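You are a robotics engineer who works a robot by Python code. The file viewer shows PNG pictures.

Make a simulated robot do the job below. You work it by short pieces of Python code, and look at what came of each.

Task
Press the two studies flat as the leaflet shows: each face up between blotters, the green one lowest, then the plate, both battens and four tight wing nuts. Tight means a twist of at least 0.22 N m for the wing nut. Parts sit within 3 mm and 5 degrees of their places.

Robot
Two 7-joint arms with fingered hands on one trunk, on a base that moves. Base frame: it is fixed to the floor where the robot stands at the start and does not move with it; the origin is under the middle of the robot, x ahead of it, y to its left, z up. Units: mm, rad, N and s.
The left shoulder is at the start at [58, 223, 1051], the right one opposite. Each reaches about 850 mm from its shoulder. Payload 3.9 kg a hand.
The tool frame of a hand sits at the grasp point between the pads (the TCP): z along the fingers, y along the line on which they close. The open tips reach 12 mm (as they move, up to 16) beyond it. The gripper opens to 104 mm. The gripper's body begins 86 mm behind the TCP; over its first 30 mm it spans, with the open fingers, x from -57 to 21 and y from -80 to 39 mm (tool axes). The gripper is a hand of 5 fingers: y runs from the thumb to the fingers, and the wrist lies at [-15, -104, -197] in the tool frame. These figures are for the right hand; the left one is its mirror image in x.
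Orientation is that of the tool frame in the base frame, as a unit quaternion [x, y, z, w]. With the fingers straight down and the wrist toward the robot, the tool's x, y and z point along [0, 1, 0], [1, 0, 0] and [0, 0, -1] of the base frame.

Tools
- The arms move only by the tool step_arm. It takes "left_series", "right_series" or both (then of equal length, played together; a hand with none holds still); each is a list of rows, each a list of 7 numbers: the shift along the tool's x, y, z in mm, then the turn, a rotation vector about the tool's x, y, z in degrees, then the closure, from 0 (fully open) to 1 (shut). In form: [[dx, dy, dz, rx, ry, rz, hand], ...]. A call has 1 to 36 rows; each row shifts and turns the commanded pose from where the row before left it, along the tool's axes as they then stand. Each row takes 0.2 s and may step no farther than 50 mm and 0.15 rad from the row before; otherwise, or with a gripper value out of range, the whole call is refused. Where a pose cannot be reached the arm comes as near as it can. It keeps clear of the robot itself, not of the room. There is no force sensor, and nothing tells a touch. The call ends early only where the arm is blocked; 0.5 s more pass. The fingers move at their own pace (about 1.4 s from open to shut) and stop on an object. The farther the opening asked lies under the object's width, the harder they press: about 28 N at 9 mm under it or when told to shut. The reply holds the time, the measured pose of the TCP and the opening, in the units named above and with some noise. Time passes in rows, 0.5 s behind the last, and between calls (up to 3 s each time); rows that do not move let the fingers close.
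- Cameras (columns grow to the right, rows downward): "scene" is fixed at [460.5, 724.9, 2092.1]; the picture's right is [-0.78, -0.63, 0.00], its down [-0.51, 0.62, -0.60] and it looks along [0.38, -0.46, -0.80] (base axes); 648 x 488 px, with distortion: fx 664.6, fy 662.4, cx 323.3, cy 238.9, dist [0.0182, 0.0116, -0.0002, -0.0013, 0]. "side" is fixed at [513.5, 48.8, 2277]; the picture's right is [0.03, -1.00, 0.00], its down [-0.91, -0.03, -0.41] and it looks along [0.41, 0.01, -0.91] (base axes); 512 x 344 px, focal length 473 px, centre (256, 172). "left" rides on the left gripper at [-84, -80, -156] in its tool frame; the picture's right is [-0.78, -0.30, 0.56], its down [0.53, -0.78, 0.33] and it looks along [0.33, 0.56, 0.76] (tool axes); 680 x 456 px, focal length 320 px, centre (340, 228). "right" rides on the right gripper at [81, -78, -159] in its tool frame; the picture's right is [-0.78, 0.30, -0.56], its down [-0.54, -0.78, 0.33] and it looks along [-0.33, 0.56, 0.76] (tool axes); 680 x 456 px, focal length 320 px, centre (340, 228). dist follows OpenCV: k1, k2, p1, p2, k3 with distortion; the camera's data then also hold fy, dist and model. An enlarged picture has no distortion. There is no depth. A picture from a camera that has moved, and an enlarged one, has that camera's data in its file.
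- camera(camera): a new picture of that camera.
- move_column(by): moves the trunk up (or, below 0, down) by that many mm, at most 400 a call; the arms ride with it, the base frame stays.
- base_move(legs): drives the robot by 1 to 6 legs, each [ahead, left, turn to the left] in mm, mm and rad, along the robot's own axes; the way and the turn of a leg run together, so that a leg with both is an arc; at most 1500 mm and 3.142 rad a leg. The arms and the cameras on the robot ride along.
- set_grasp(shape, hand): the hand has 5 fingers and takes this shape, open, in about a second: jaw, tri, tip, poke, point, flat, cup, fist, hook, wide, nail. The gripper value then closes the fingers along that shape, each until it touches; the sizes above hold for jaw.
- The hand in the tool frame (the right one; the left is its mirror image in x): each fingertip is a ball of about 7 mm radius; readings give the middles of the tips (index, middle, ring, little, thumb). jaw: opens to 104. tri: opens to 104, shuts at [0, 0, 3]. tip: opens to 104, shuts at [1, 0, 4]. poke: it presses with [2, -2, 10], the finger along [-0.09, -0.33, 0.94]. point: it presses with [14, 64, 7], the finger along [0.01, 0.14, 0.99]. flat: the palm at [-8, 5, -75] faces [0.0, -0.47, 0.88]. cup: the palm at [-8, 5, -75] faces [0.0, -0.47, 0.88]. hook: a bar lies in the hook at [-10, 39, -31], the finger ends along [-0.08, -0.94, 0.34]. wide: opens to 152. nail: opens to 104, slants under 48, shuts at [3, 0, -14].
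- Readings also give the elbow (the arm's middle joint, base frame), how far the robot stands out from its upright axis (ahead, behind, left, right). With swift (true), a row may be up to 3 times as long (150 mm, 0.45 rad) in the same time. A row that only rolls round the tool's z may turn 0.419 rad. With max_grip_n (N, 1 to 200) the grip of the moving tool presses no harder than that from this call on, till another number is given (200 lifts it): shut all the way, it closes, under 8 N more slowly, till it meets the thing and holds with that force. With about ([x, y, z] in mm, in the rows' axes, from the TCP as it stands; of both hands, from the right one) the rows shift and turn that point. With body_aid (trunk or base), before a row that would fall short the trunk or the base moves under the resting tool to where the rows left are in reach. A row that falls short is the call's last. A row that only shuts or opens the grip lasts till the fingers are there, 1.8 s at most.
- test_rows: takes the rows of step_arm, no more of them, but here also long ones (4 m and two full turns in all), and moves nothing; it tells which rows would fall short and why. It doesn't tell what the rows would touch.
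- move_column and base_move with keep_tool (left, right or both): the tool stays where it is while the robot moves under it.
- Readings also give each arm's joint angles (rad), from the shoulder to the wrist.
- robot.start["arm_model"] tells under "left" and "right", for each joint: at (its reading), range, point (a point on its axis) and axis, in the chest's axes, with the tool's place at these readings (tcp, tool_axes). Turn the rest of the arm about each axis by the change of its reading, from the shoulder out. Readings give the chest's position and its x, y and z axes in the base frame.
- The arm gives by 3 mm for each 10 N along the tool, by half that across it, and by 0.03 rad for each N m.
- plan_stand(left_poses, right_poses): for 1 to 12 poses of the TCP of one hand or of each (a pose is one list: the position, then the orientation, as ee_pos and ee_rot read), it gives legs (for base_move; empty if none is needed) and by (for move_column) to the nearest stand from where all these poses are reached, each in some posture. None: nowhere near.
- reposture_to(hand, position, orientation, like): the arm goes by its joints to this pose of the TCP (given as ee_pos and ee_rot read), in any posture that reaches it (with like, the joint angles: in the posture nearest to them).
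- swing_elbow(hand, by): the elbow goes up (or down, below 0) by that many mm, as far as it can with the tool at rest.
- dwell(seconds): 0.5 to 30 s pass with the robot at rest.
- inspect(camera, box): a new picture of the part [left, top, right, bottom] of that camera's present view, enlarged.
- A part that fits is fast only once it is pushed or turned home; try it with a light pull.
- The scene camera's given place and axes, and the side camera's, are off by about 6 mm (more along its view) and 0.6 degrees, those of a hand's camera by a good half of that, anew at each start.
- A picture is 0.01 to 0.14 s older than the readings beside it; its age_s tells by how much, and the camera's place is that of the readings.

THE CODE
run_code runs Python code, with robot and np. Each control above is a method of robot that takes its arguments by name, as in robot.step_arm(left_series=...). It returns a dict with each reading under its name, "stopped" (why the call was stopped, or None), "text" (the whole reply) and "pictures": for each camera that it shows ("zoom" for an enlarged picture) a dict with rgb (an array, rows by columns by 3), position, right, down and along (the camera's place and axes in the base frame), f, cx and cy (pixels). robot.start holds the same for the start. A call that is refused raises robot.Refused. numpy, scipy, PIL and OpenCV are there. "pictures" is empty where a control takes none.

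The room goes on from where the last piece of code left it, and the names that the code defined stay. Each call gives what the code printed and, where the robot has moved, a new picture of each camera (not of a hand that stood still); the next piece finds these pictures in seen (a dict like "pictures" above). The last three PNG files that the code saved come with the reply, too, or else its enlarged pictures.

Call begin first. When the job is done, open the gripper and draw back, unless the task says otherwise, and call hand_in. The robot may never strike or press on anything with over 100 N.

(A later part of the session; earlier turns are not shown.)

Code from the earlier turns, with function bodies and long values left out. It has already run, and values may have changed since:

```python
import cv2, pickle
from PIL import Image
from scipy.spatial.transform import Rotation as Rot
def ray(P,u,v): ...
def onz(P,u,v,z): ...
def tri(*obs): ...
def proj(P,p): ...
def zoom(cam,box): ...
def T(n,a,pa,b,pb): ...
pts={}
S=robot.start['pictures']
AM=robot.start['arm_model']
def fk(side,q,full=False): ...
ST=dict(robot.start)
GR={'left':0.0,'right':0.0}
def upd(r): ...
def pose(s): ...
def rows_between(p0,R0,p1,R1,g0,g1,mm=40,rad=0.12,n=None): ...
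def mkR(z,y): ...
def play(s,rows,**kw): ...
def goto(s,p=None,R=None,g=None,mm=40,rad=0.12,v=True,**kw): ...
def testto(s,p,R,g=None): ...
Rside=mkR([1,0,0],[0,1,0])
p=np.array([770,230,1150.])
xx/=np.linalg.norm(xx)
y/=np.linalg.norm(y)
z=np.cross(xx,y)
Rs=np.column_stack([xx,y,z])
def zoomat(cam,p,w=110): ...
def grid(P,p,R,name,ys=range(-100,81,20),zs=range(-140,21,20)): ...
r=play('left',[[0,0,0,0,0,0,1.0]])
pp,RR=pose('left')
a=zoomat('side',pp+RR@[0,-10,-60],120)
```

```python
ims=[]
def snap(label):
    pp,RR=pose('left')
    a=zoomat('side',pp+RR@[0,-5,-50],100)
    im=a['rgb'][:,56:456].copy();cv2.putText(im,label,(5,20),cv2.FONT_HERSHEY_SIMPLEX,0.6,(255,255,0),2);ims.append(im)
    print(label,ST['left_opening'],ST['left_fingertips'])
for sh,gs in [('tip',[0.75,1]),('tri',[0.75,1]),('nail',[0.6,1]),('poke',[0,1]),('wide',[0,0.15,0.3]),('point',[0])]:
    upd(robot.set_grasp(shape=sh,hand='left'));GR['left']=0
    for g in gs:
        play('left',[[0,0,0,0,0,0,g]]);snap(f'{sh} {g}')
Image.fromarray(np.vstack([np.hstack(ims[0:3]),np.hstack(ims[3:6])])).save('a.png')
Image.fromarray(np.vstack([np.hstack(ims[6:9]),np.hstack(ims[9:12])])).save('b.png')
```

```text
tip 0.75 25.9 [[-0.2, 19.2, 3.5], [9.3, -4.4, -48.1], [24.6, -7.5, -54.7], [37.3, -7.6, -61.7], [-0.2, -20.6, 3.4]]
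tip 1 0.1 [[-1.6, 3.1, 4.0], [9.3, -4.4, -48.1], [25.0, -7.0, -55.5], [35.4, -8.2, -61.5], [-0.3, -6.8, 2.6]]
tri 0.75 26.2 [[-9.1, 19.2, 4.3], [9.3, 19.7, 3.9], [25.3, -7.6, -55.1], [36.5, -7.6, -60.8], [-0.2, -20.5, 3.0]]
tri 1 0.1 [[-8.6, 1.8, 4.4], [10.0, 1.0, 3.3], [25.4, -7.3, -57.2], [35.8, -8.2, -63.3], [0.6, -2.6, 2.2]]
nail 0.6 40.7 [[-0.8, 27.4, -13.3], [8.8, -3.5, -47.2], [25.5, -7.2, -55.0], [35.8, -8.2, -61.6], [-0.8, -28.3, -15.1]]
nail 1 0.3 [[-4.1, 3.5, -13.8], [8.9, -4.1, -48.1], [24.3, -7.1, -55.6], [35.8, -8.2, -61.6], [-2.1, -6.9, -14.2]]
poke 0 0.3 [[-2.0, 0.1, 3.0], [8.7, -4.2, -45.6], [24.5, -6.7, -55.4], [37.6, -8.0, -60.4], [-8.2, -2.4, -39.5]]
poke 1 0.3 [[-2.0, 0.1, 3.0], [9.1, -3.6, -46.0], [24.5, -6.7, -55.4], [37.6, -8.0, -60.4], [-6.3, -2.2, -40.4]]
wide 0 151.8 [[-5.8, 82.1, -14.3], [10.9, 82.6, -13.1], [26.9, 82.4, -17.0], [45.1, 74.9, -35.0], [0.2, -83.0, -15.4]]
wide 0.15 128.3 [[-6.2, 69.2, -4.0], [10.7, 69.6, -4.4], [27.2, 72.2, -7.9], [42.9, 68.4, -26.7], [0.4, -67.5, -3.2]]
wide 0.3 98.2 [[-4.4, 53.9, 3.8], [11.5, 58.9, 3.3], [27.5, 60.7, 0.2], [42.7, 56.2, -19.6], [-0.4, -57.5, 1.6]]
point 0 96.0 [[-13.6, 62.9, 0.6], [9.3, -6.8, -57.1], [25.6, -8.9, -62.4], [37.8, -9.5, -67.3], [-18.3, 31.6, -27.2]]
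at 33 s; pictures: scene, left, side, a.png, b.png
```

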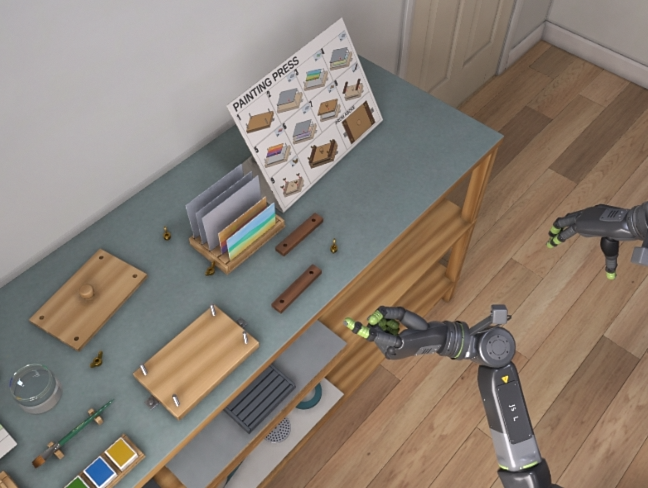

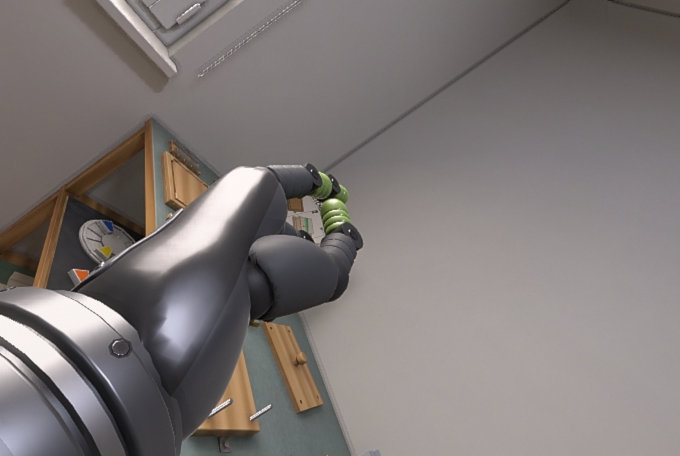

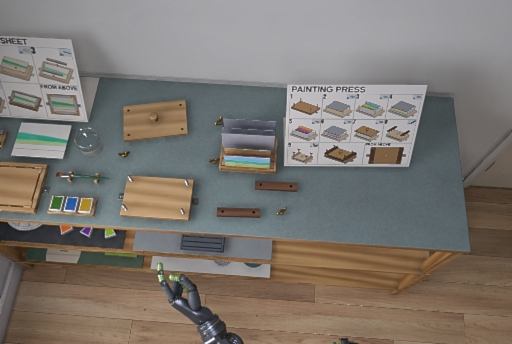

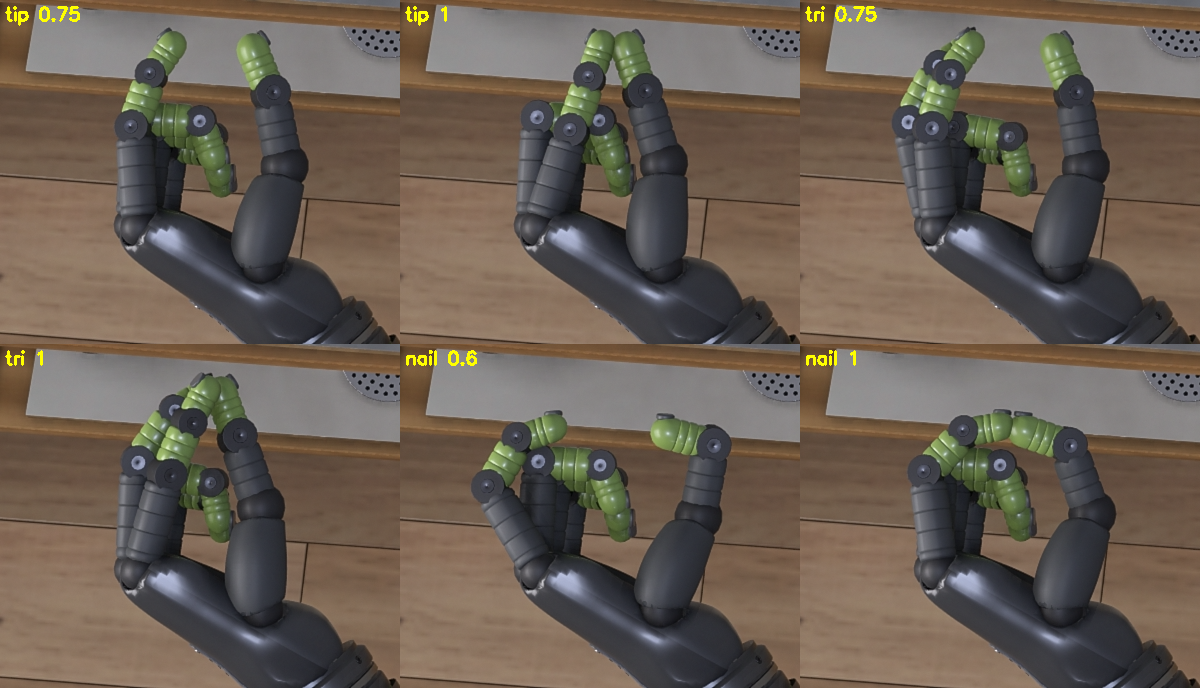

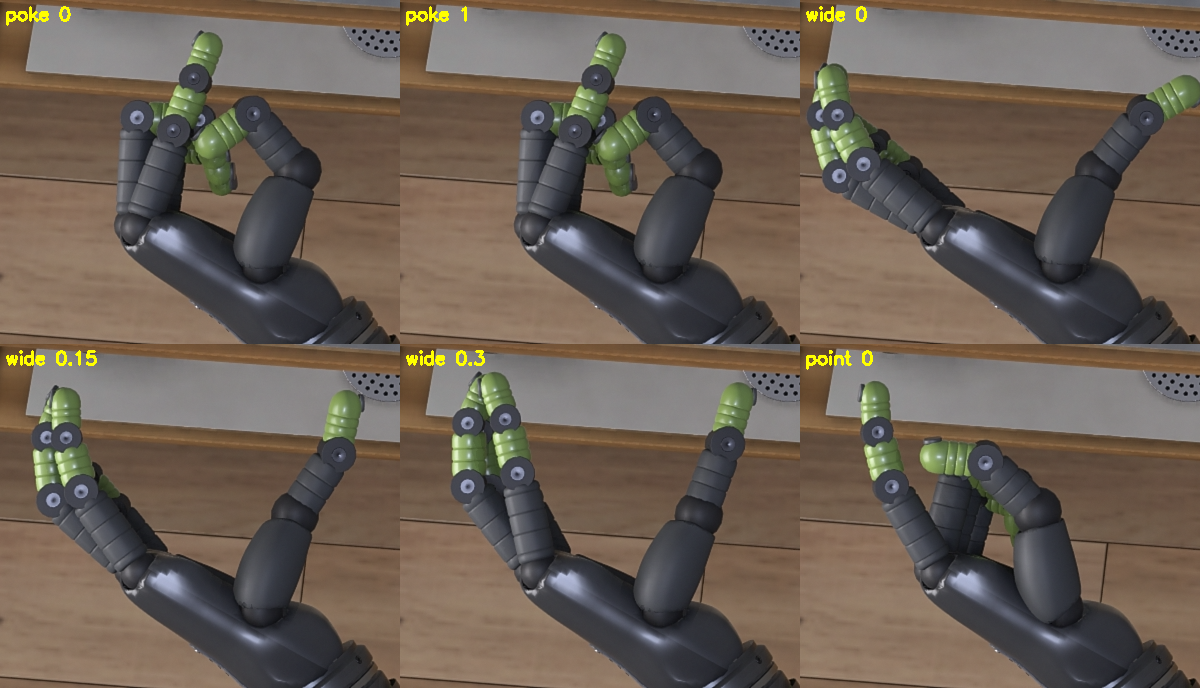

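```python
Rdown=mkR([0,0,-1],[1,0,0])
upd(robot.set_grasp(shape='jaw',hand='left'));GR['left']=0
goto('left',[565,262,1100],Rdown)
r=upd(robot.move_column(by=80));print(r['text'])
r=upd(robot.base_move(legs=[[400,200,0]]));print(r['text'])
```

```text
left at [ 563.6  264.4 1101.2] err [-1.4  2.4  1.2] rot err deg [ 0.24 -0.08  0.  ] open 95.5
time_s: 39.9
left_ee_pos: [565.0, 263.1, 1180.5]
left_ee_rot: [0.708, 0.707, 0.003, -0.003]
left_opening: 95.5
left_shape: jaw
left_fingertips: [[-5.6, 57.8, 3.8], [10.6, 59.4, 4.2], [27.0, 58.9, -0.6], [42.4, 54.2, -16.6], [0.3, -59.3, 1.5]]
left_joint angles: [1.585, 0.574, -0.6, 1.473, 0.885, -1.962, 0.463]
left_elbow: [312.6, 390.3, 1141.8]
right_ee_pos: [545.8, -131.4, 1163.7]
right_ee_rot: [0.707, 0.707, 0.001, -0.002]
right_opening: 103.5
right_shape: jaw
right_fingertips: [[5.6, 57.9, 2.7], [-11.2, 59.6, 4.2], [-27.5, 58.8, -0.2], [-42.5, 57.1, -18.8], [-0.2, -59.0, 2.5]]
right_joint angles: [1.911, 0.557, -1.236, 1.576, -1.888, 1.695, -2.194]
right_elbow: [304.1, -380.9, 1221.8]
trunk travel left (down, up): [-255.0, 136.0]
robot x, y, heading: [3.0, 2.6, -0.002]
stands out: [641.0, 390.0, 471.0, 455.0]
chest position: [-8.1, 1.1, 1140.7]
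chest axes: [[0.9976, 0.0, -0.0697], [0.0, 1.0, -0.0004], [0.0697, 0.0004, 0.9976]]
time_s: 43.3
left_ee_pos: [964.8, 462.7, 1180.1]
left_ee_rot: [0.706, 0.708, 0.0, -0.003]
left_opening: 95.5
left_shape: jaw
left_fingertips: [[-5.6, 57.8, 3.8], [10.6, 59.4, 4.2], [27.0, 58.9, -0.6], [42.4, 54.2, -16.6], [0.3, -59.3, 1.5]]
left_joint angles: [1.587, 0.572, -0.6, 1.47, 0.888, -1.963, 0.464]
left_elbow: [711.8, 587.9, 1140.2]
right_ee_pos: [949.2, 69.9, 1165.7]
right_ee_rot: [0.707, 0.708, -0.003, -0.002]
right_opening: 103.5
right_shape: jaw
right_fingertips: [[5.6, 57.9, 2.7], [-11.2, 59.6, 4.2], [-27.5, 58.8, -0.2], [-42.5, 57.1, -18.8], [-0.2, -59.0, 2.5]]
right_joint angles: [1.915, 0.552, -1.236, 1.569, -1.885, 1.702, -2.197]
right_elbow: [706.8, -177.1, 1223.9]
trunk travel left (down, up): [-256.0, 135.0]
robot x, y, heading: [397.8, 199.3, 0.0]
stands out: [641.0, 390.0, 471.0, 453.0]
chest position: [393.1, 199.4, 1140.8]
chest axes: [[0.9976, 0.0023, -0.0699], [-0.0024, 1.0, -0.0007], [0.0699, 0.0008, 0.9976]]
at 43 s; pictures: scene, right, left, side
```

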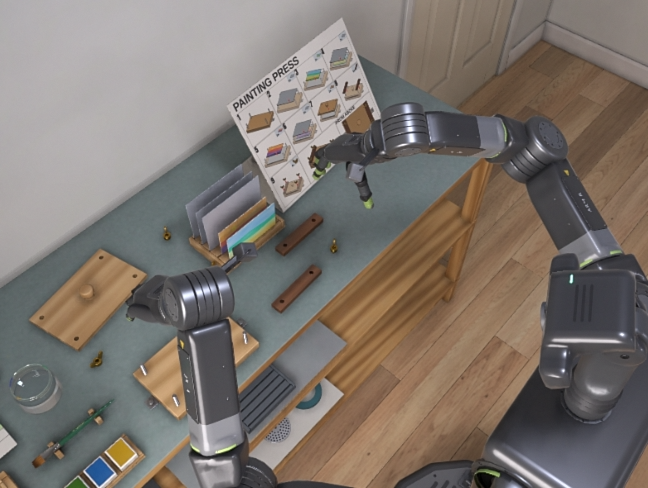

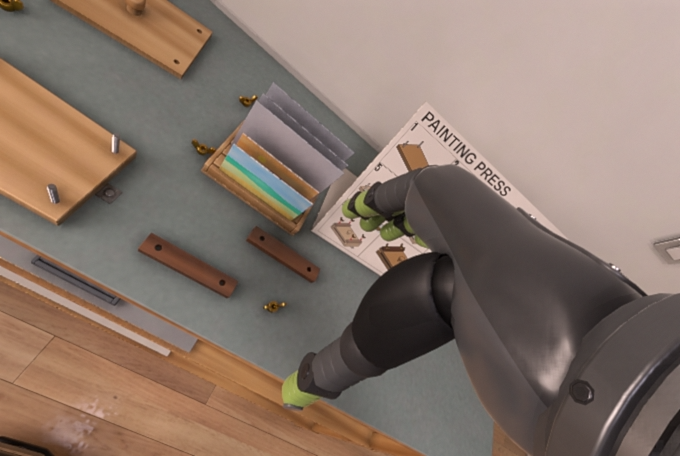

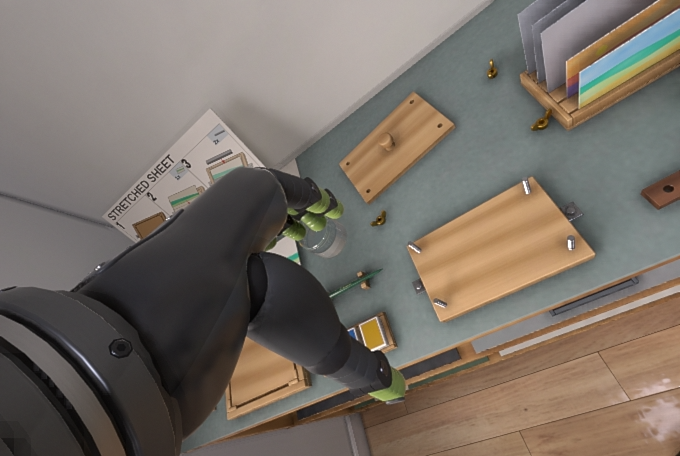

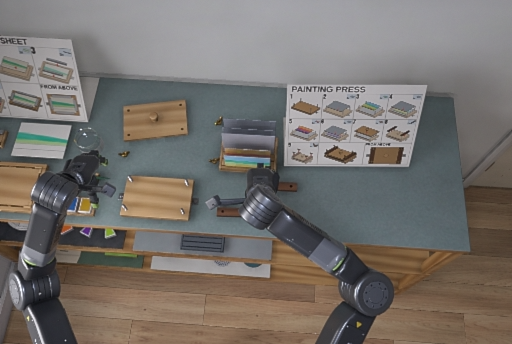

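```python
print(proj(S['scene'],[750,200,250]),proj(S['scene'],[700,400,250]),proj(S['scene'],[700,0,250]),proj(S['side'],[750,200,250]))
def PQ(p,R): return [*map(float,p),*map(float,Rot.from_matrix(R).as_quat())]
print(robot.plan_stand(left_poses=[PQ([1379,438,830],Rdown),PQ([1375,208,800],Rdown)])['text'])
print(robot.plan_stand(left_poses=[PQ([1500,438,830],Rdown)])['text'])
print(robot.plan_stand(left_poses=[PQ([1440,438,830],Rdown)])['text'])
Rb=Rot.from_rotvec([0,np.radians(35),0]).as_matrix()@Rdown
goto('right',[820,60,1100],Rb)
```

```text
[362.02 468.17] [330.71 540.99] [418.14 424.66] [220.94 322.93]
legs: [[225.0, 0.0, 0.0], [0.0, 0.0, -0.262]]
by: -200.0
legs: [[225.0, 225.0, 0.0], [0.0, 0.0, -1.047]]
by: -200.0
legs: [[225.0, 75.0, 0.0], [0.0, 0.0, -0.524]]
by: -200.0
right at [ 817.3   58.  1100.5] err [-2.7 -2.   0.5] rot err deg [ 0.   -0.28  0.  ] open 103.7
at 48 s; pictures: scene, right, side
```

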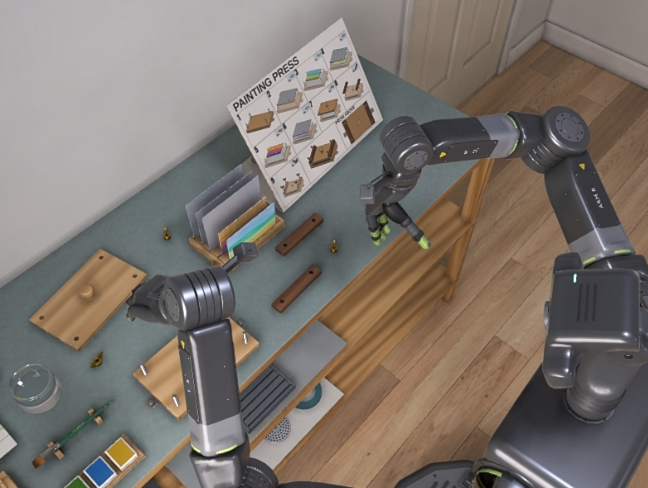

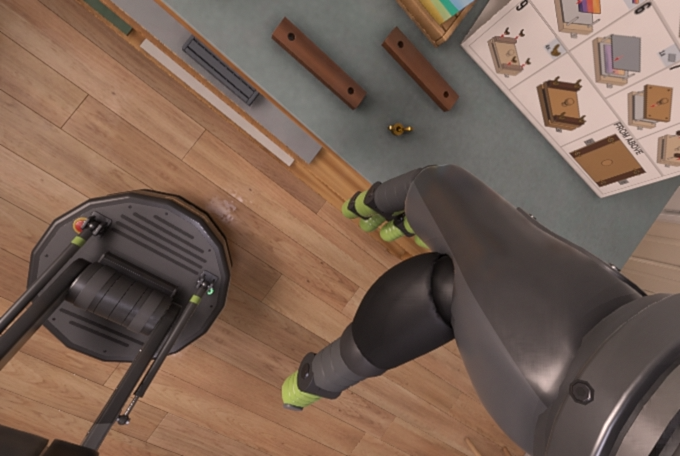

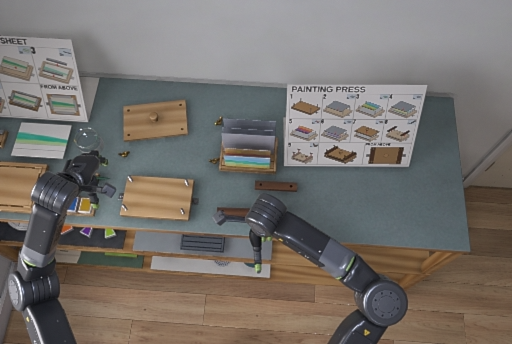

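```python
goto('right',[860,40,1130],Rdown)
goto('left',[880,470,1130],Rdown)
r=upd(robot.base_move(legs=[[170,30,0]]));print(r['text'])
def rect(P,c,half=(20,20),ppm=8,ex=(0,-1,0),ey=(-1,0,0)):
    # picture on the plane through c: columns along ex, rows along ey
    ex=np.array(ex,float);ey=np.array(ey,float)
    nx=int(2*half[0]*ppm)+1;ny=int(2*half[1]*ppm)+1
    a=(np.arange(nx)-(nx-1)/2)/ppm;b=(np.arange(ny)-(ny-1)/2)/ppm
    X=np.array(c,float)[None,None,:]+a[None,:,None]*ex+b[:,None,None]*ey-P['position']
    z=X@P['along'];u=P['cx']+P['f']*(X@P['right'])/z;v=P['cy']+P['f']*(X@P['down'])/z
    return cv2.remap(P['rgb'],(u-0.5).astype(np.float32),(v-0.5).astype(np.float32),cv2.INTER_CUBIC)
def camnow(cam):
    return robot.camera(camera=cam)['pictures'][cam]
def zoomP(cam,P,p,w):
    u,v=proj(P,p);H,W=P['rgb'].shape[:2];h=w*H/W
    if not(4<u<W-4 and 4<v<H-4): return None
    u=min(max(u,w/2),W-w/2);v=min(max(v,h/2),H-h/2)
    return zoom(cam,[u-w/2,v-h/2,u+w/2,v+h/2])
P=camnow('left');a=zoomP('left',P,[1080,394,804],260)
P=camnow('right');b=zoomP('right',P,[1033,120,804],170)
print({k:v for k,v in a.items() if k!='rgb'})
```

```text
right at [ 861.6   39.8 1129.3] err [ 1.6 -0.2 -0.7] rot err deg [-0.08  0.24  0.  ] open 103.7
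left at [ 879.4  471.7 1130.5] err [-0.6  1.7  0.5] rot err deg [0.24 0.08 0.16] open 95.5
time_s: 55.9
left_ee_pos: [1049.7, 500.5, 1132.3]
left_ee_rot: [0.707, 0.708, -0.001, -0.001]
left_opening: 95.5
left_shape: jaw
left_fingertips: [[-5.6, 57.8, 3.8], [10.6, 59.4, 4.2], [27.0, 58.9, -0.6], [42.4, 54.2, -16.6], [0.3, -59.3, 1.5]]
left_joint angles: [1.527, 0.913, -0.759, 1.909, 1.203, -1.859, 0.759]
left_elbow: [812.1, 702.8, 1130.2]
right_ee_pos: [1029.7, 71.3, 1129.8]
right_ee_rot: [0.707, 0.708, -0.002, -0.001]
right_opening: 103.7
right_shape: jaw
right_fingertips: [[5.6, 57.9, 2.7], [-11.2, 59.6, 4.2], [-27.5, 58.8, -0.2], [-42.5, 57.1, -18.8], [-0.2, -59.0, 2.5]]
right_joint angles: [2.121, 0.806, -1.517, 1.988, -1.695, 1.56, -1.965]
right_elbow: [812.8, -213.9, 1253.0]
trunk travel left (down, up): [-257.0, 134.0]
robot x, y, heading: [568.8, 226.4, -0.001]
stands out: [555.0, 390.0, 554.0, 510.0]
chest position: [563.6, 228.6, 1142.2]
chest axes: [[0.9977, 0.0023, -0.0671], [-0.0023, 1.0, -0.0004], [0.0671, 0.0006, 0.9977]]
{'position': array([ 970.3,  417. , 1287.3]), 'right': array([-0.29, -0.78, -0.56]), 'down': array([-0.78,  0.53, -0.33]), 'along': array([ 0.56,  0.34, -0.76]), 'f': 835.0, 'cx': -165.5, 'cy': 104.2, 'age_s': 0.021}
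at 56 s; pictures: scene, right, left, side, 072_zoom.png, 074_zoom.png
```

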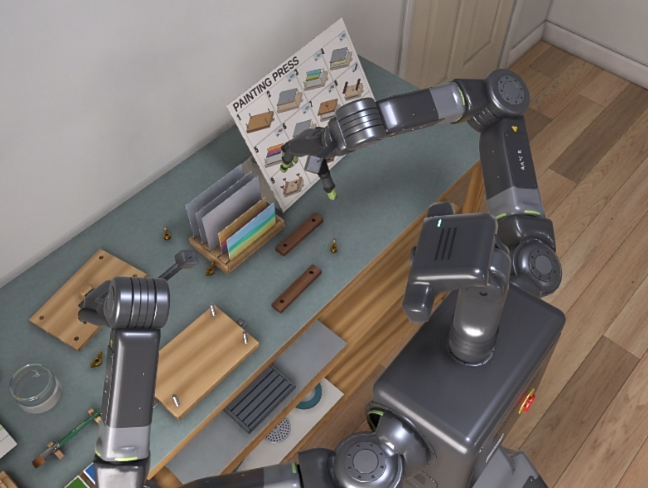

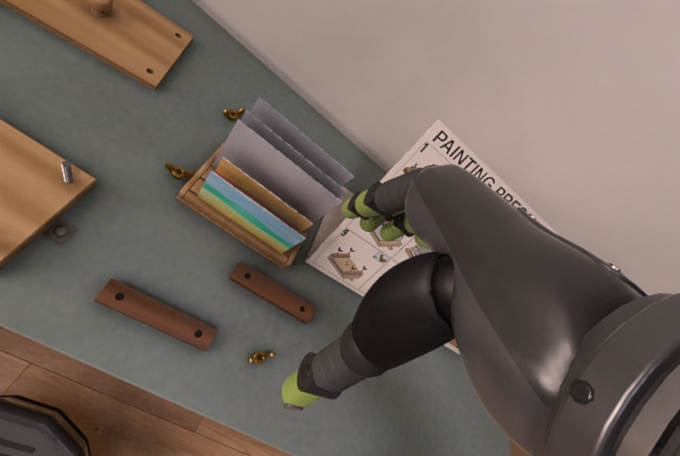

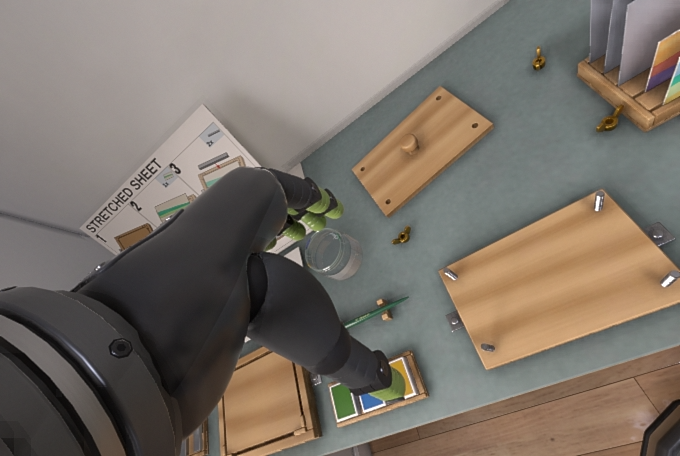

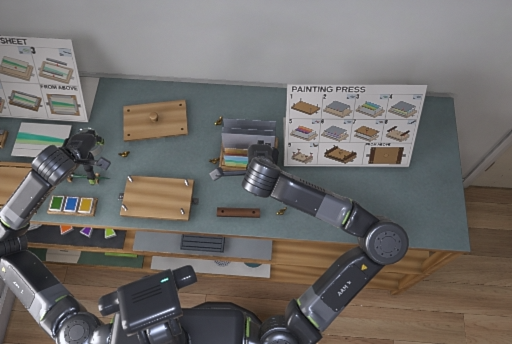

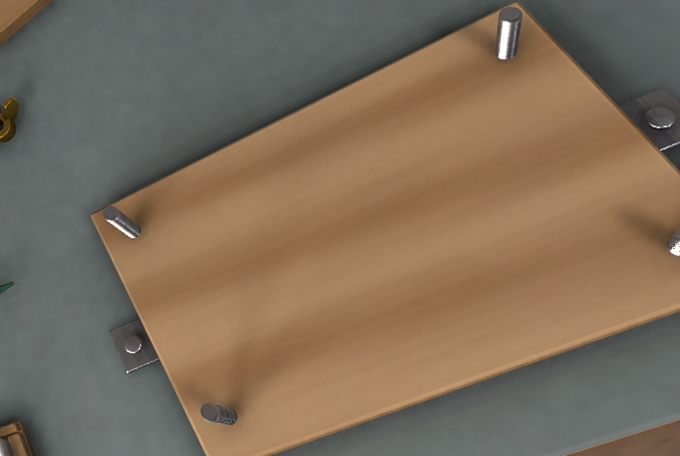

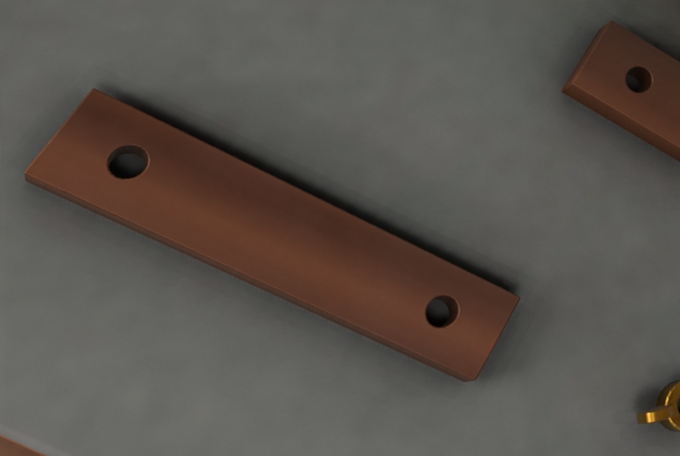

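```python
from scipy.optimize import least_squares
from scipy import ndimage as ndi
def findcircle(im,r,ppm=8,sign=1,search=None):
    g=np.log(cv2.GaussianBlur(im.astype(np.float32).mean(2),(0,0),1.2)+10)
    R=r*ppm;n=int(R+8);yy,xx=np.mgrid[-n:n+1,-n:n+1];d=np.hypot(xx,yy)
    ko=((d>R+1)&(d<R+6)).astype(np.float32);ki=((d<R-1)&(d>R-6)).astype(np.float32)
    k=sign*(ko/ko.sum()-ki/ki.sum())
    sc=cv2.filter2D(g,-1,k);sc[:n]=-9;sc[-n:]=-9;sc[:,:n]=-9;sc[:,-n:]=-9
    cy,cx=np.unravel_index(np.argmax(sc),sc.shape);s=sc.max();c=np.array([cx,cy],float);Rr=R
    for it in range(2):
        th=np.linspace(0,2*np.pi,72,endpoint=False);rr=np.arange(Rr-6,Rr+6.01,0.25)
        pr=ndi.map_coordinates(g,[c[1]+np.outer(np.sin(th),rr),c[0]+np.outer(np.cos(th),rr)],order=1,mode='nearest')
        gr=sign*np.gradient(np.exp(pr),axis=1);j=gr.argmax(1)
        X=c[0]+np.cos(th)*rr[j];Y=c[1]+np.sin(th)*rr[j]
        f=least_squares(lambda p:np.hypot(X-p[0],Y-p[1])-p[2],[*c,Rr],loss='cauchy',f_scale=0.7)
        c=f.x[:2];Rr=f.x[2]
    return c,Rr/ppm,s,np.median(abs(f.fun))/ppm
FE={'hAl':pts['bat A l'],'hAr':pts['bat A r'],'hBl':pts['bat B l'],'hBr':pts['bat B r'],'pfl':pts['p fl'],'pfr':pts['p fr'],'pnl':pts['p nl'],'pnr':pts['p nr']}
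FE={k:np.array(v) for k,v in FE.items()}
OBS=[];VIEW=[0]
def holeobs(cam,P,p,r=5,half=22,w=None):
    w=w or P['rgb'].shape[1]/5.5
    a=zoomP(cam,P,p,w)
    if a is None: return None
    im=rect(a,p,(half,half));c,rr,s,e=findcircle(im,r)
    n=(im.shape[0]-1)/2
    q=np.array(p)+np.array([-(c[1]-n)/8,-(c[0]-n)/8,0])
    im=im.copy();cv2.circle(im,(int(c[0]*16),int(c[1]*16)),int(rr*8*16),(0,255,0),1,cv2.LINE_AA,4)
    return a,q,rr,s,e,im
def collect(cam):
    P=camnow(cam);VIEW[0]+=1;tiles=[];got=[]
    for k,p in FE.items():
        o=holeobs(cam,P,p)
        if o is None: continue
        a,q,rr,s,e,im=o
        ok=s>0.25 and e<0.15 and 4.3<rr<5.7
        if ok:
            uv=proj(a,q);OBS.append(dict(cam=cam,view=VIEW[0],k=k,xy=np.array([(uv[0]-a['cx'])/a['f'],(uv[1]-a['cy'])/a['f']]),o=np.array(a['position']),R=np.column_stack([a['right'],a['down'],a['along']])))
            got.append((k,round(rr,2)))
        im=cv2.resize(im,(160,160),interpolation=cv2.INTER_AREA);cv2.putText(im,f'{k} {int(ok)} {s:.2f} {e:.2f}',(2,12),0,0.4,(255,255,0),1);tiles.append(im)
    print(cam,VIEW[0],got);return tiles
def sheet(tiles,name,n=8):
    h,w=tiles[0].shape[:2]
    tiles=tiles+[np.zeros((h,w,3),np.uint8)]*(-len(tiles)%n)
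    Image.fromarray(np.vstack([np.hstack(tiles[i:i+n]) for i in range(0,len(tiles),n)])).save(name)
tl=[]
for c in ['left','right','side','scene']: tl+=collect(c)
sheet(tl,'a.png')
```

```text
left 1 [('pfl', np.float64(5.31)), ('pfr', np.float64(5.3)), ('pnl', np.float64(5.35)), ('pnr', np.float64(5.34))]
right 2 [('hAl', np.float64(5.27)), ('hAr', np.float64(5.23)), ('hBl', np.float64(5.17)), ('hBr', np.float64(5.13)), ('pfr', np.float64(5.34)), ('pnr', np.float64(5.38))]
side 3 [('hAl', np.float64(5.01)), ('hAr', np.float64(4.98)), ('pfl', np.float64(5.15)), ('pfr', np.float64(5.08)), ('pnl', np.float64(5.13)), ('pnr', np.float64(5.15))]
scene 4 [('hAl', np.float64(5.05)), ('hAr', np.float64(4.99)), ('hBl', np.float64(4.98)), ('hBr', np.float64(4.97)), ('pfl', np.float64(5.22)), ('pfr', np.float64(5.24)), ('pnl', np.float64(5.25)), ('pnr', np.float64(5.22))]
at 62 s; pictures: a.png
```

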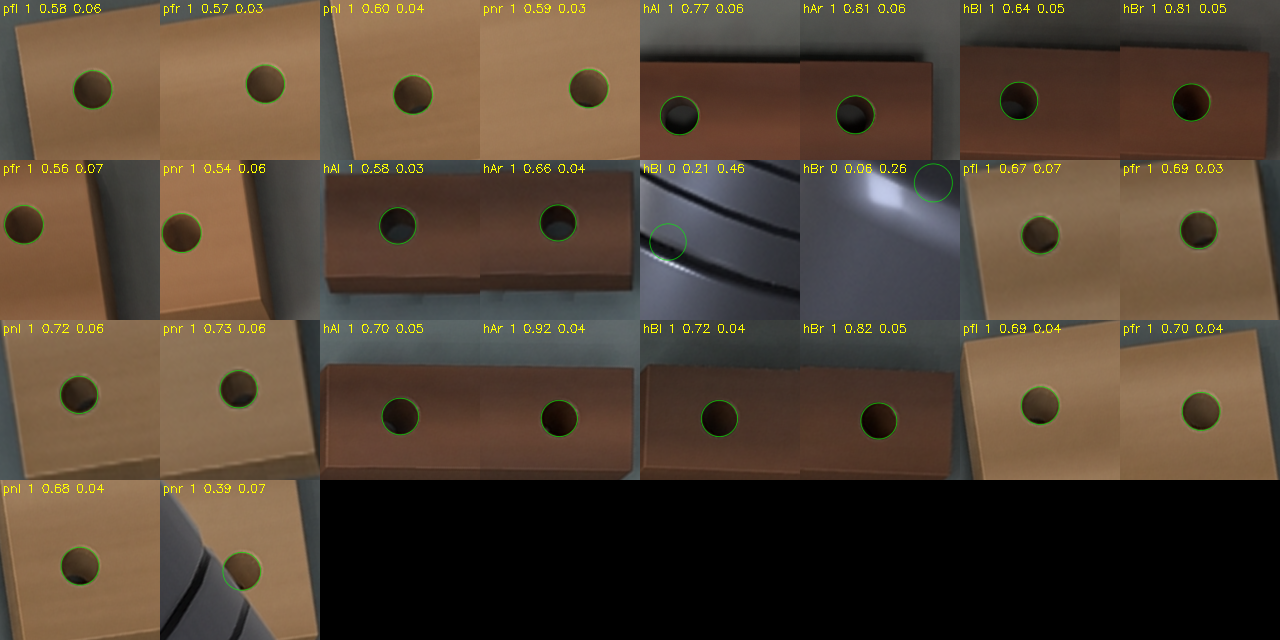

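```python
def Rz(d): return Rot.from_euler('z',d,degrees=True).as_matrix()
def Ry(d): return Rot.from_euler('y',d,degrees=True).as_matrix()
def Rx(d): return Rot.from_euler('x',d,degrees=True).as_matrix()
def safe(s,p,R,**kw):
    t=testto(s,p,R)
    if not t.startswith('every row'):
        print('SKIP',p,t[:300]);return False
    goto(s,p,R,**kw);return True
for k in FE: FE[k]=FE[k]+np.array([-3,2,0])
safe('left',[1000,640,1130],Rdown)
tl=[]
for p,R in [([1030,120,1030],Rdown),([1000,40,960],Ry(25)@Rdown),([990,60,980],Rz(-30)@Ry(10)@Rdown),([1030,30,1000],Rz(45)@Ry(20)@Rdown),([1100,200,1050],Rz(50)@Rdown),([1150,300,1020],Rz(70)@Ry(-10)@Rdown),([1150,330,1000],Rz(20)@Ry(-15)@Rdown),([1030,100,1100],Rdown)]:
    if safe('right',p,R):
        upd(robot.dwell(seconds=0.5));tl+=collect('right')
sheet(tl,'a.png')
```

```text
left at [1000.6  640.2 1130. ] err [0.6 0.2 0. ] rot err deg [0.   0.   0.08] open 95.5
right at [1029.2  120.  1030.8] err [-0.8  0.   0.8] rot err deg [-0.08  0.08  0.16] open 103.7
right 5 [('hAl', np.float64(5.33)), ('hAr', np.float64(5.32)), ('hBl', np.float64(5.2)), ('pnr', np.float64(5.48))]
right at [1000.1   40.9  960.4] err [0.1 0.9 0.4] rot err deg [0.19 0.16 0.12] open 103.7
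right 6 [('hAl', np.float64(5.5)), ('hAr', np.float64(5.33)), ('hBl', np.float64(5.3))]
right at [989.4  59.1 979.6] err [-0.6 -0.9 -0.4] rot err deg [-0.23 -0.2  -0.17] open 103.7
right 7 [('hAl', np.float64(5.42)), ('hAr', np.float64(5.3)), ('hBl', np.float64(5.25)), ('hBr', np.float64(5.24))]
right at [1029.    30.3  998.8] err [-1.   0.3 -1.2] rot err deg [ 0.11 -0.21  0.16] open 103.7
right 8 [('hAl', np.float64(5.46)), ('hAr', np.float64(5.33)), ('hBl', np.float64(5.29)), ('hBr', np.float64(5.25))]
right at [1099.5  199.9 1049.7] err [-0.5 -0.1 -0.3] rot err deg [0.19 0.18 0.01] open 103.7
right 9 [('hAl', np.float64(5.3)), ('hBl', np.float64(5.13))]
SKIP [1150, 300, 1020] right hand would fall short: row 1, 2, 3 (row 1: joint 7 at its end (1 is at the shoulder); short by 12.0 mm and 0.035 rad; another posture of the arm reaches the last pose; with body_aid the robot looks for a place from which the rows are in reach)
right fingertips at the last pose, as now bent (ba
right at [1150.6  330.7 1001.8] err [0.6 0.7 1.8] rot err deg [ 0.01 -0.43 -0.13] open 103.7
right 10 [('pfl', np.float64(5.45)), ('pfr', np.float64(5.46)), ('pnl', np.float64(5.59)), ('pnr', np.float64(5.51))]
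right at [1029.    99.5 1099.3] err [-1.  -0.5 -0.7] rot err deg [0.16 0.49 0.16] open 103.7
right 11 [('hAl', np.float64(5.3)), ('hAr', np.float64(5.28)), ('hBl', np.float64(5.17)), ('hBr', np.float64(5.16)), ('pfr', np.float64(5.34)), ('pnr', np.float64(5.42))]
at 90 s; pictures: scene, right, left, side, a.png
```

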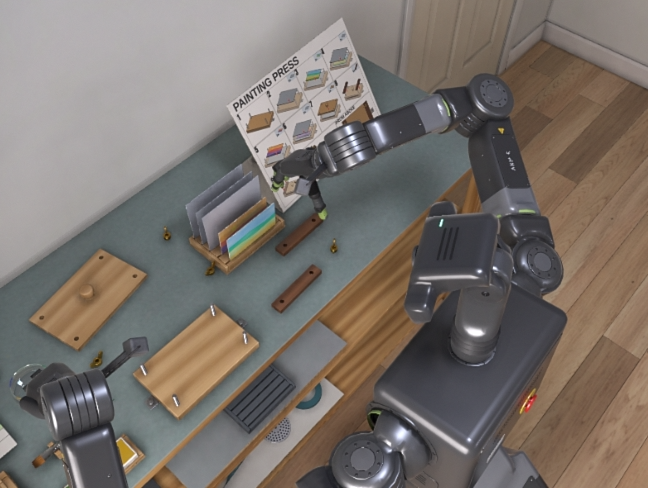

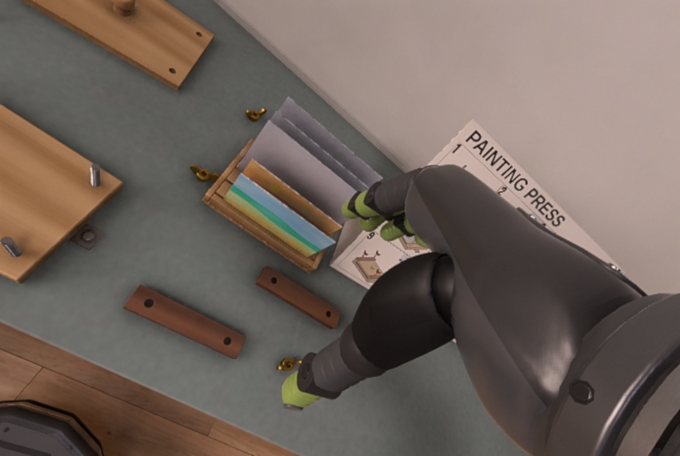

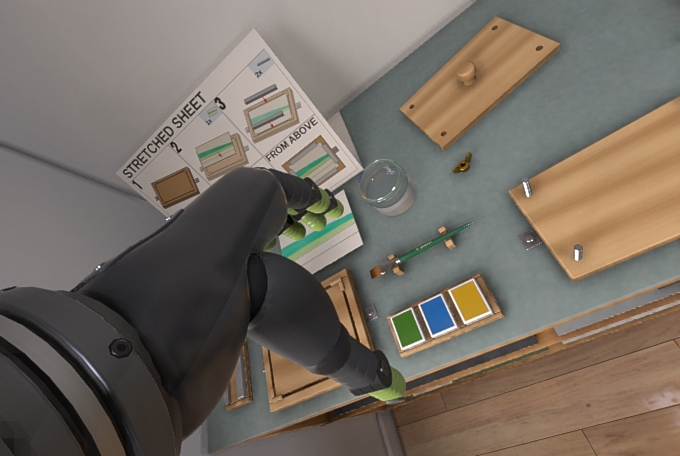

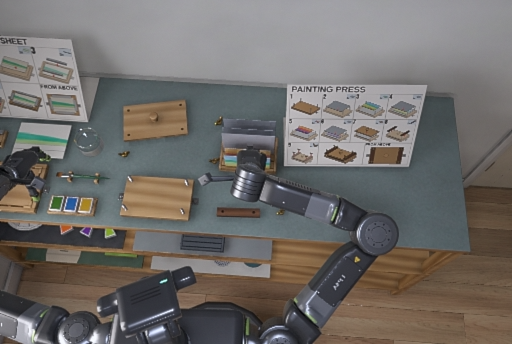

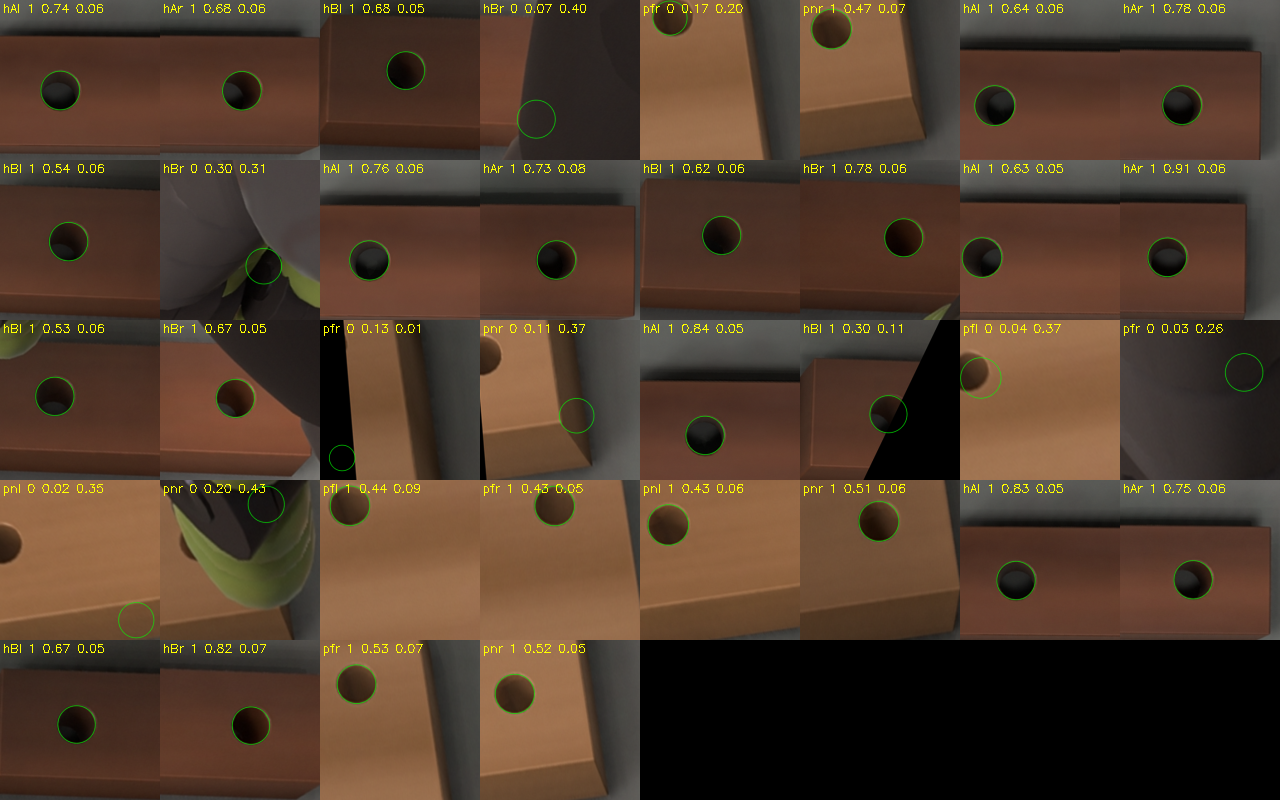

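```python
OBS=[o for o in OBS if not(o['view']==9 and o['k']=='hBl') and not(o['view']==4 and o['k']=='pnr')]
CAL={c:np.zeros(6) for c in['left','right','side','scene']}
def bundle(vs=(0.3,0.0008),verbose=True):
    ks=sorted({o['k'] for o in OBS});cams=list(CAL);views=sorted({o['view'] for o in OBS if o['cam'] in('left','right')})
    x0=np.concatenate([np.concatenate([FE[k] for k in ks]),np.concatenate([CAL[c] for c in cams]),np.zeros(6*len(views))])
    nk=3*len(ks)
    def res(x,raw=False):
        out=[]
        for o in OBS:
            p=x[3*ks.index(o['k']):][:3];c=x[nk+6*cams.index(o['cam']):][:6].copy()
            if o['view'] in views: c+=x[nk+24+6*views.index(o['view']):][:6]
            q=Rot.from_rotvec(c[3:]).as_matrix().T@(o['R'].T@(p-o['o'])-c[:3])
            e=(q[:2]/q[2]-o['xy'])*q[2]
            out+=list(e if raw else e/0.15)
        if raw: return np.array(out).reshape(-1,2)
        for i,c in enumerate(cams):
            s=(3.5,0.006) if c in('left','right') else (7,0.011)
            v=x[nk+6*i:][:6];out+=list(v[:3]/s[0])+list(v[3:]/s[1])
        v=x[nk+24:].reshape(-1,6);out+=list((v[:,:3]/vs[0]).ravel())+list((v[:,3:]/vs[1]).ravel())
        return np.array(out)
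    f=least_squares(res,x0,loss='soft_l1',f_scale=2,x_scale='jac')
    cov=np.linalg.inv(f.jac.T@f.jac);sd=np.sqrt(np.diag(cov))
    for i,k in enumerate(ks):
        FE[k]=f.x[3*i:3*i+3]
        if verbose: print(k,FE[k],sd[3*i:3*i+3])
    for i,c in enumerate(cams):
        CAL[c]=f.x[nk+6*i:][:6];print(c,CAL[c][:3],np.degrees(CAL[c][3:]),'sd',sd[nk+6*i:][:3],np.degrees(sd[nk+6*i+3:][:3]))
    e=res(f.x,True);print('rms',np.sqrt((e**2).mean()),'max',abs(e).max())
    v=f.x[nk+24:].reshape(-1,6);print('view corr rms',v[:,:3].std(),np.degrees(v[:,3:].std()))
    return f
f=bundle()
```

```text
hAl [1021.23  179.68  832.19] [0.4  0.39 1.42]
hAr [1020.48   79.59  832.  ] [0.4  0.44 1.46]
hBl [1117.97   59.13  832.06] [0.52 0.54 1.62]
hBr [1114.66  -41.09  831.76] [0.65 0.78 1.89]
pfl [1395.06  538.1   830.09] [1.26 0.88 1.67]
pfr [1422.67  354.    830.11] [1.14 0.76 1.71]
pnl [1296.1   523.33  830.03] [1.08 0.79 1.57]
pnr [1323.89  339.25  829.88] [0.93 0.64 1.58]
left [-6.91  1.59 -3.77] [ 0.04 -0.24  0.25] sd [1.73 1.6  1.29] [0.16 0.17 0.12]
right [-0.97  2.29  0.67] [ 0.21  0.32 -0.08] sd [0.74 0.59 0.91] [0.1  0.11 0.08]
side [0.67 0.09 1.16] [-0.24 -0.33  0.3 ] sd [3.64 3.77 2.82] [0.14 0.14 0.1 ]
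scene [ 0.52 -0.13  9.13] [ 0.23 -0.05 -0.28] sd [2.86 3.46 2.21] [0.13 0.11 0.08]
rms 0.04202192971870713 max 0.1358097010160286
view corr rms 0.23637592772469476 0.024621372463796278
at 90 s; pictures: none, as the robot has not moved
```

```python
def cal(cam,P):
    Q=dict(P);R=np.column_stack([P['right'],P['down'],P['along']]);c=CAL[cam]
    U,_,Vt=np.linalg.svd(R);R=U@Vt
    Q['position']=np.array(P['position'])+R@c[:3];R=R@Rot.from_rotvec(c[3:]).as_matrix()
    Q['right'],Q['down'],Q['along']=R.T;return Q
def holeobs(cam,P,p,r=5,half=16,w=None):
    w=w or P['rgb'].shape[1]/5.5
    a=zoomP(cam,cal(cam,P),p,w)
    if a is None: return None
    b=cal(cam,a)
    im=rect(b,p,(half,half));c,rr,s,e=findcircle(im,r)
    if (im.sum(2)==0).mean()>0.02: s=0
    n=(im.shape[0]-1)/2
    q=np.array(p)+np.array([-(c[1]-n)/8,-(c[0]-n)/8,0])
    im=im.copy();cv2.circle(im,(int(c[0]*16),int(c[1]*16)),int(rr*8*16),(0,255,0),1,cv2.LINE_AA,4)
    return a,b,q,rr,s,e,im
def collect(cam):
    P=camnow(cam);VIEW[0]+=1;tiles=[];got=[]
    for k,p in FE.items():
        o=holeobs(cam,P,p)
        if o is None: continue
        a,b,q,rr,s,e,im=o
        ok=s>0.35 and e<0.1 and 4.6<rr<5.5
        if ok:
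            uv=proj(b,q);OBS.append(dict(cam=cam,view=VIEW[0],k=k,xy=np.array([(uv[0]-a['cx'])/a['f'],(uv[1]-a['cy'])/a['f']]),o=np.array(a['position']),R=np.column_stack([a['right'],a['down'],a['along']])))
            got.append((k,round(float(rr),2)))
        im=cv2.resize(im,(160,160),interpolation=cv2.INTER_AREA);cv2.putText(im,f'{k} {int(ok)} {s:.2f} {e:.2f}',(2,12),0,0.4,(255,255,0),1);tiles.append(im)
    print(cam,VIEW[0],got);return tiles
tl=[]
if safe('right',[1100,260,1080],Rz(35)@Ry(-10)@Rdown): upd(robot.dwell(seconds=0.5));tl+=collect('right')
safe('right',[960,-100,1130],Rdown)
for p,R in [([1200,520,1020],Rdown),([1200,520,1000],Rz(-35)@Ry(-10)@Rdown),([1180,600,1000],Rz(25)@Ry(-15)@Rdown),([1050,330,1050],Rz(-50)@Rdown),([1020,200,1030],Rz(-35)@Ry(10)@Rdown),([1050,200,1030],Rz(-10)@Ry(15)@Rdown),([1050,330,1120],Rz(-15)@Rdown)]:
    if safe('left',p,R):
        upd(robot.dwell(seconds=0.5));tl+=collect('left')
sheet(tl,'a.png')
f=bundle()
```

```text
right at [1102.6  259.8 1080.7] err [ 2.6 -0.2  0.7] rot err deg [-0.15 -0.25 -0.32] open 103.7
right 12 [('pfl', 5.07), ('pfr', 5.07), ('pnl', 5.09), ('pnr', 5.07)]
right at [ 959.6  -99.9 1128.5] err [-0.4  0.1 -1.5] rot err deg [ 0.08 -0.24  0.16] open 103.7
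left at [1202.   520.8 1019.2] err [ 2.   0.8 -0.8] rot err deg [0.08 0.08 0.08] open 95.5
left 13 [('pfl', 5.12), ('pfr', 5.11), ('pnl', 5.15), ('pnr', 5.09)]
left at [1199.3  519.1 1001.4] err [-0.7 -0.9  1.4] rot err deg [-0.12 -0.43 -0.11] open 95.5
left 14 [('pfl', 5.08), ('pfr', 5.1), ('pnl', 5.12), ('pnr', 5.09)]
left at [1177.8  599.5 1000.2] err [-2.2 -0.5  0.2] rot err deg [ 0.45 -0.13  0.01] open 95.5
left 15 [('pfl', 5.1), ('pnl', 5.14)]
left at [1049.6  329.9 1050.8] err [-0.4 -0.1  0.8] rot err deg [-0.08  0.22 -0.38] open 95.5
left 16 [('hAl', 4.97), ('hAr', 4.89), ('hBl', 4.9), ('hBr', 4.9), ('pnl', 5.14)]
left at [1019.6  199.3 1031.8] err [-0.4 -0.7  1.8] rot err deg [0.21 0.05 0.28] open 95.5
left 17 [('hAl', 4.95), ('hAr', 4.96), ('hBl', 4.93), ('hBr', 4.87)]
left at [1051.6  200.3 1028. ] err [ 1.6  0.3 -2. ] rot err deg [-0.26 -0.05 -0.03] open 95.5
left 18 [('hAl', 4.99), ('hAr', 4.89), ('hBl', 4.94), ('hBr', 4.87), ('pfr', 5.09)]
left at [1049.6  330.  1119.8] err [-0.4  0.  -0.2] rot err deg [0.27 0.21 0.05] open 95.5
left 19 [('hAl', 4.99), ('hBl', 4.9), ('hBr', 4.87), ('pnr', 5.11)]
hAl [1021.38  179.86  831.95] [0.32 0.31 0.9 ]
hAr [1020.56   79.78  831.79] [0.35 0.35 0.96]
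hBl [1117.99   59.29  831.96] [0.4  0.4  1.05]
hBr [1114.55  -40.78  831.87] [0.47 0.56 1.2 ]
pfl [1395.83  538.27  829.85] [0.68 0.49 1.03]
pfr [1423.3  354.1  829.8] [0.6  0.49 1.01]
pnl [1296.78  523.64  829.68] [0.56 0.43 0.96]
pnr [1324.36  339.37  829.66] [0.49 0.42 0.95]
left [-6.63  0.45 -3.18] [-0.   -0.23  0.23] sd [0.57 0.59 0.64] [0.07 0.06 0.06]
right [-1.04  2.27  0.86] [ 0.21  0.33 -0.04] sd [0.63 0.5  0.63] [0.07 0.08 0.05]
side [0.9  1.11 1.  ] [-0.2  -0.34  0.35] sd [3.07 3.28 2.16] [0.12 0.11 0.06]
scene [ 0.53 -0.58  8.39] [ 0.2  -0.05 -0.25] sd [2.24 2.73 1.27] [0.1  0.09 0.05]
rms 0.07092365864975977 max 0.4476243827193535
view corr rms 0.22951586440458357 0.03263888900922645
at 123 s; pictures: scene, right, left, side, a.png
```

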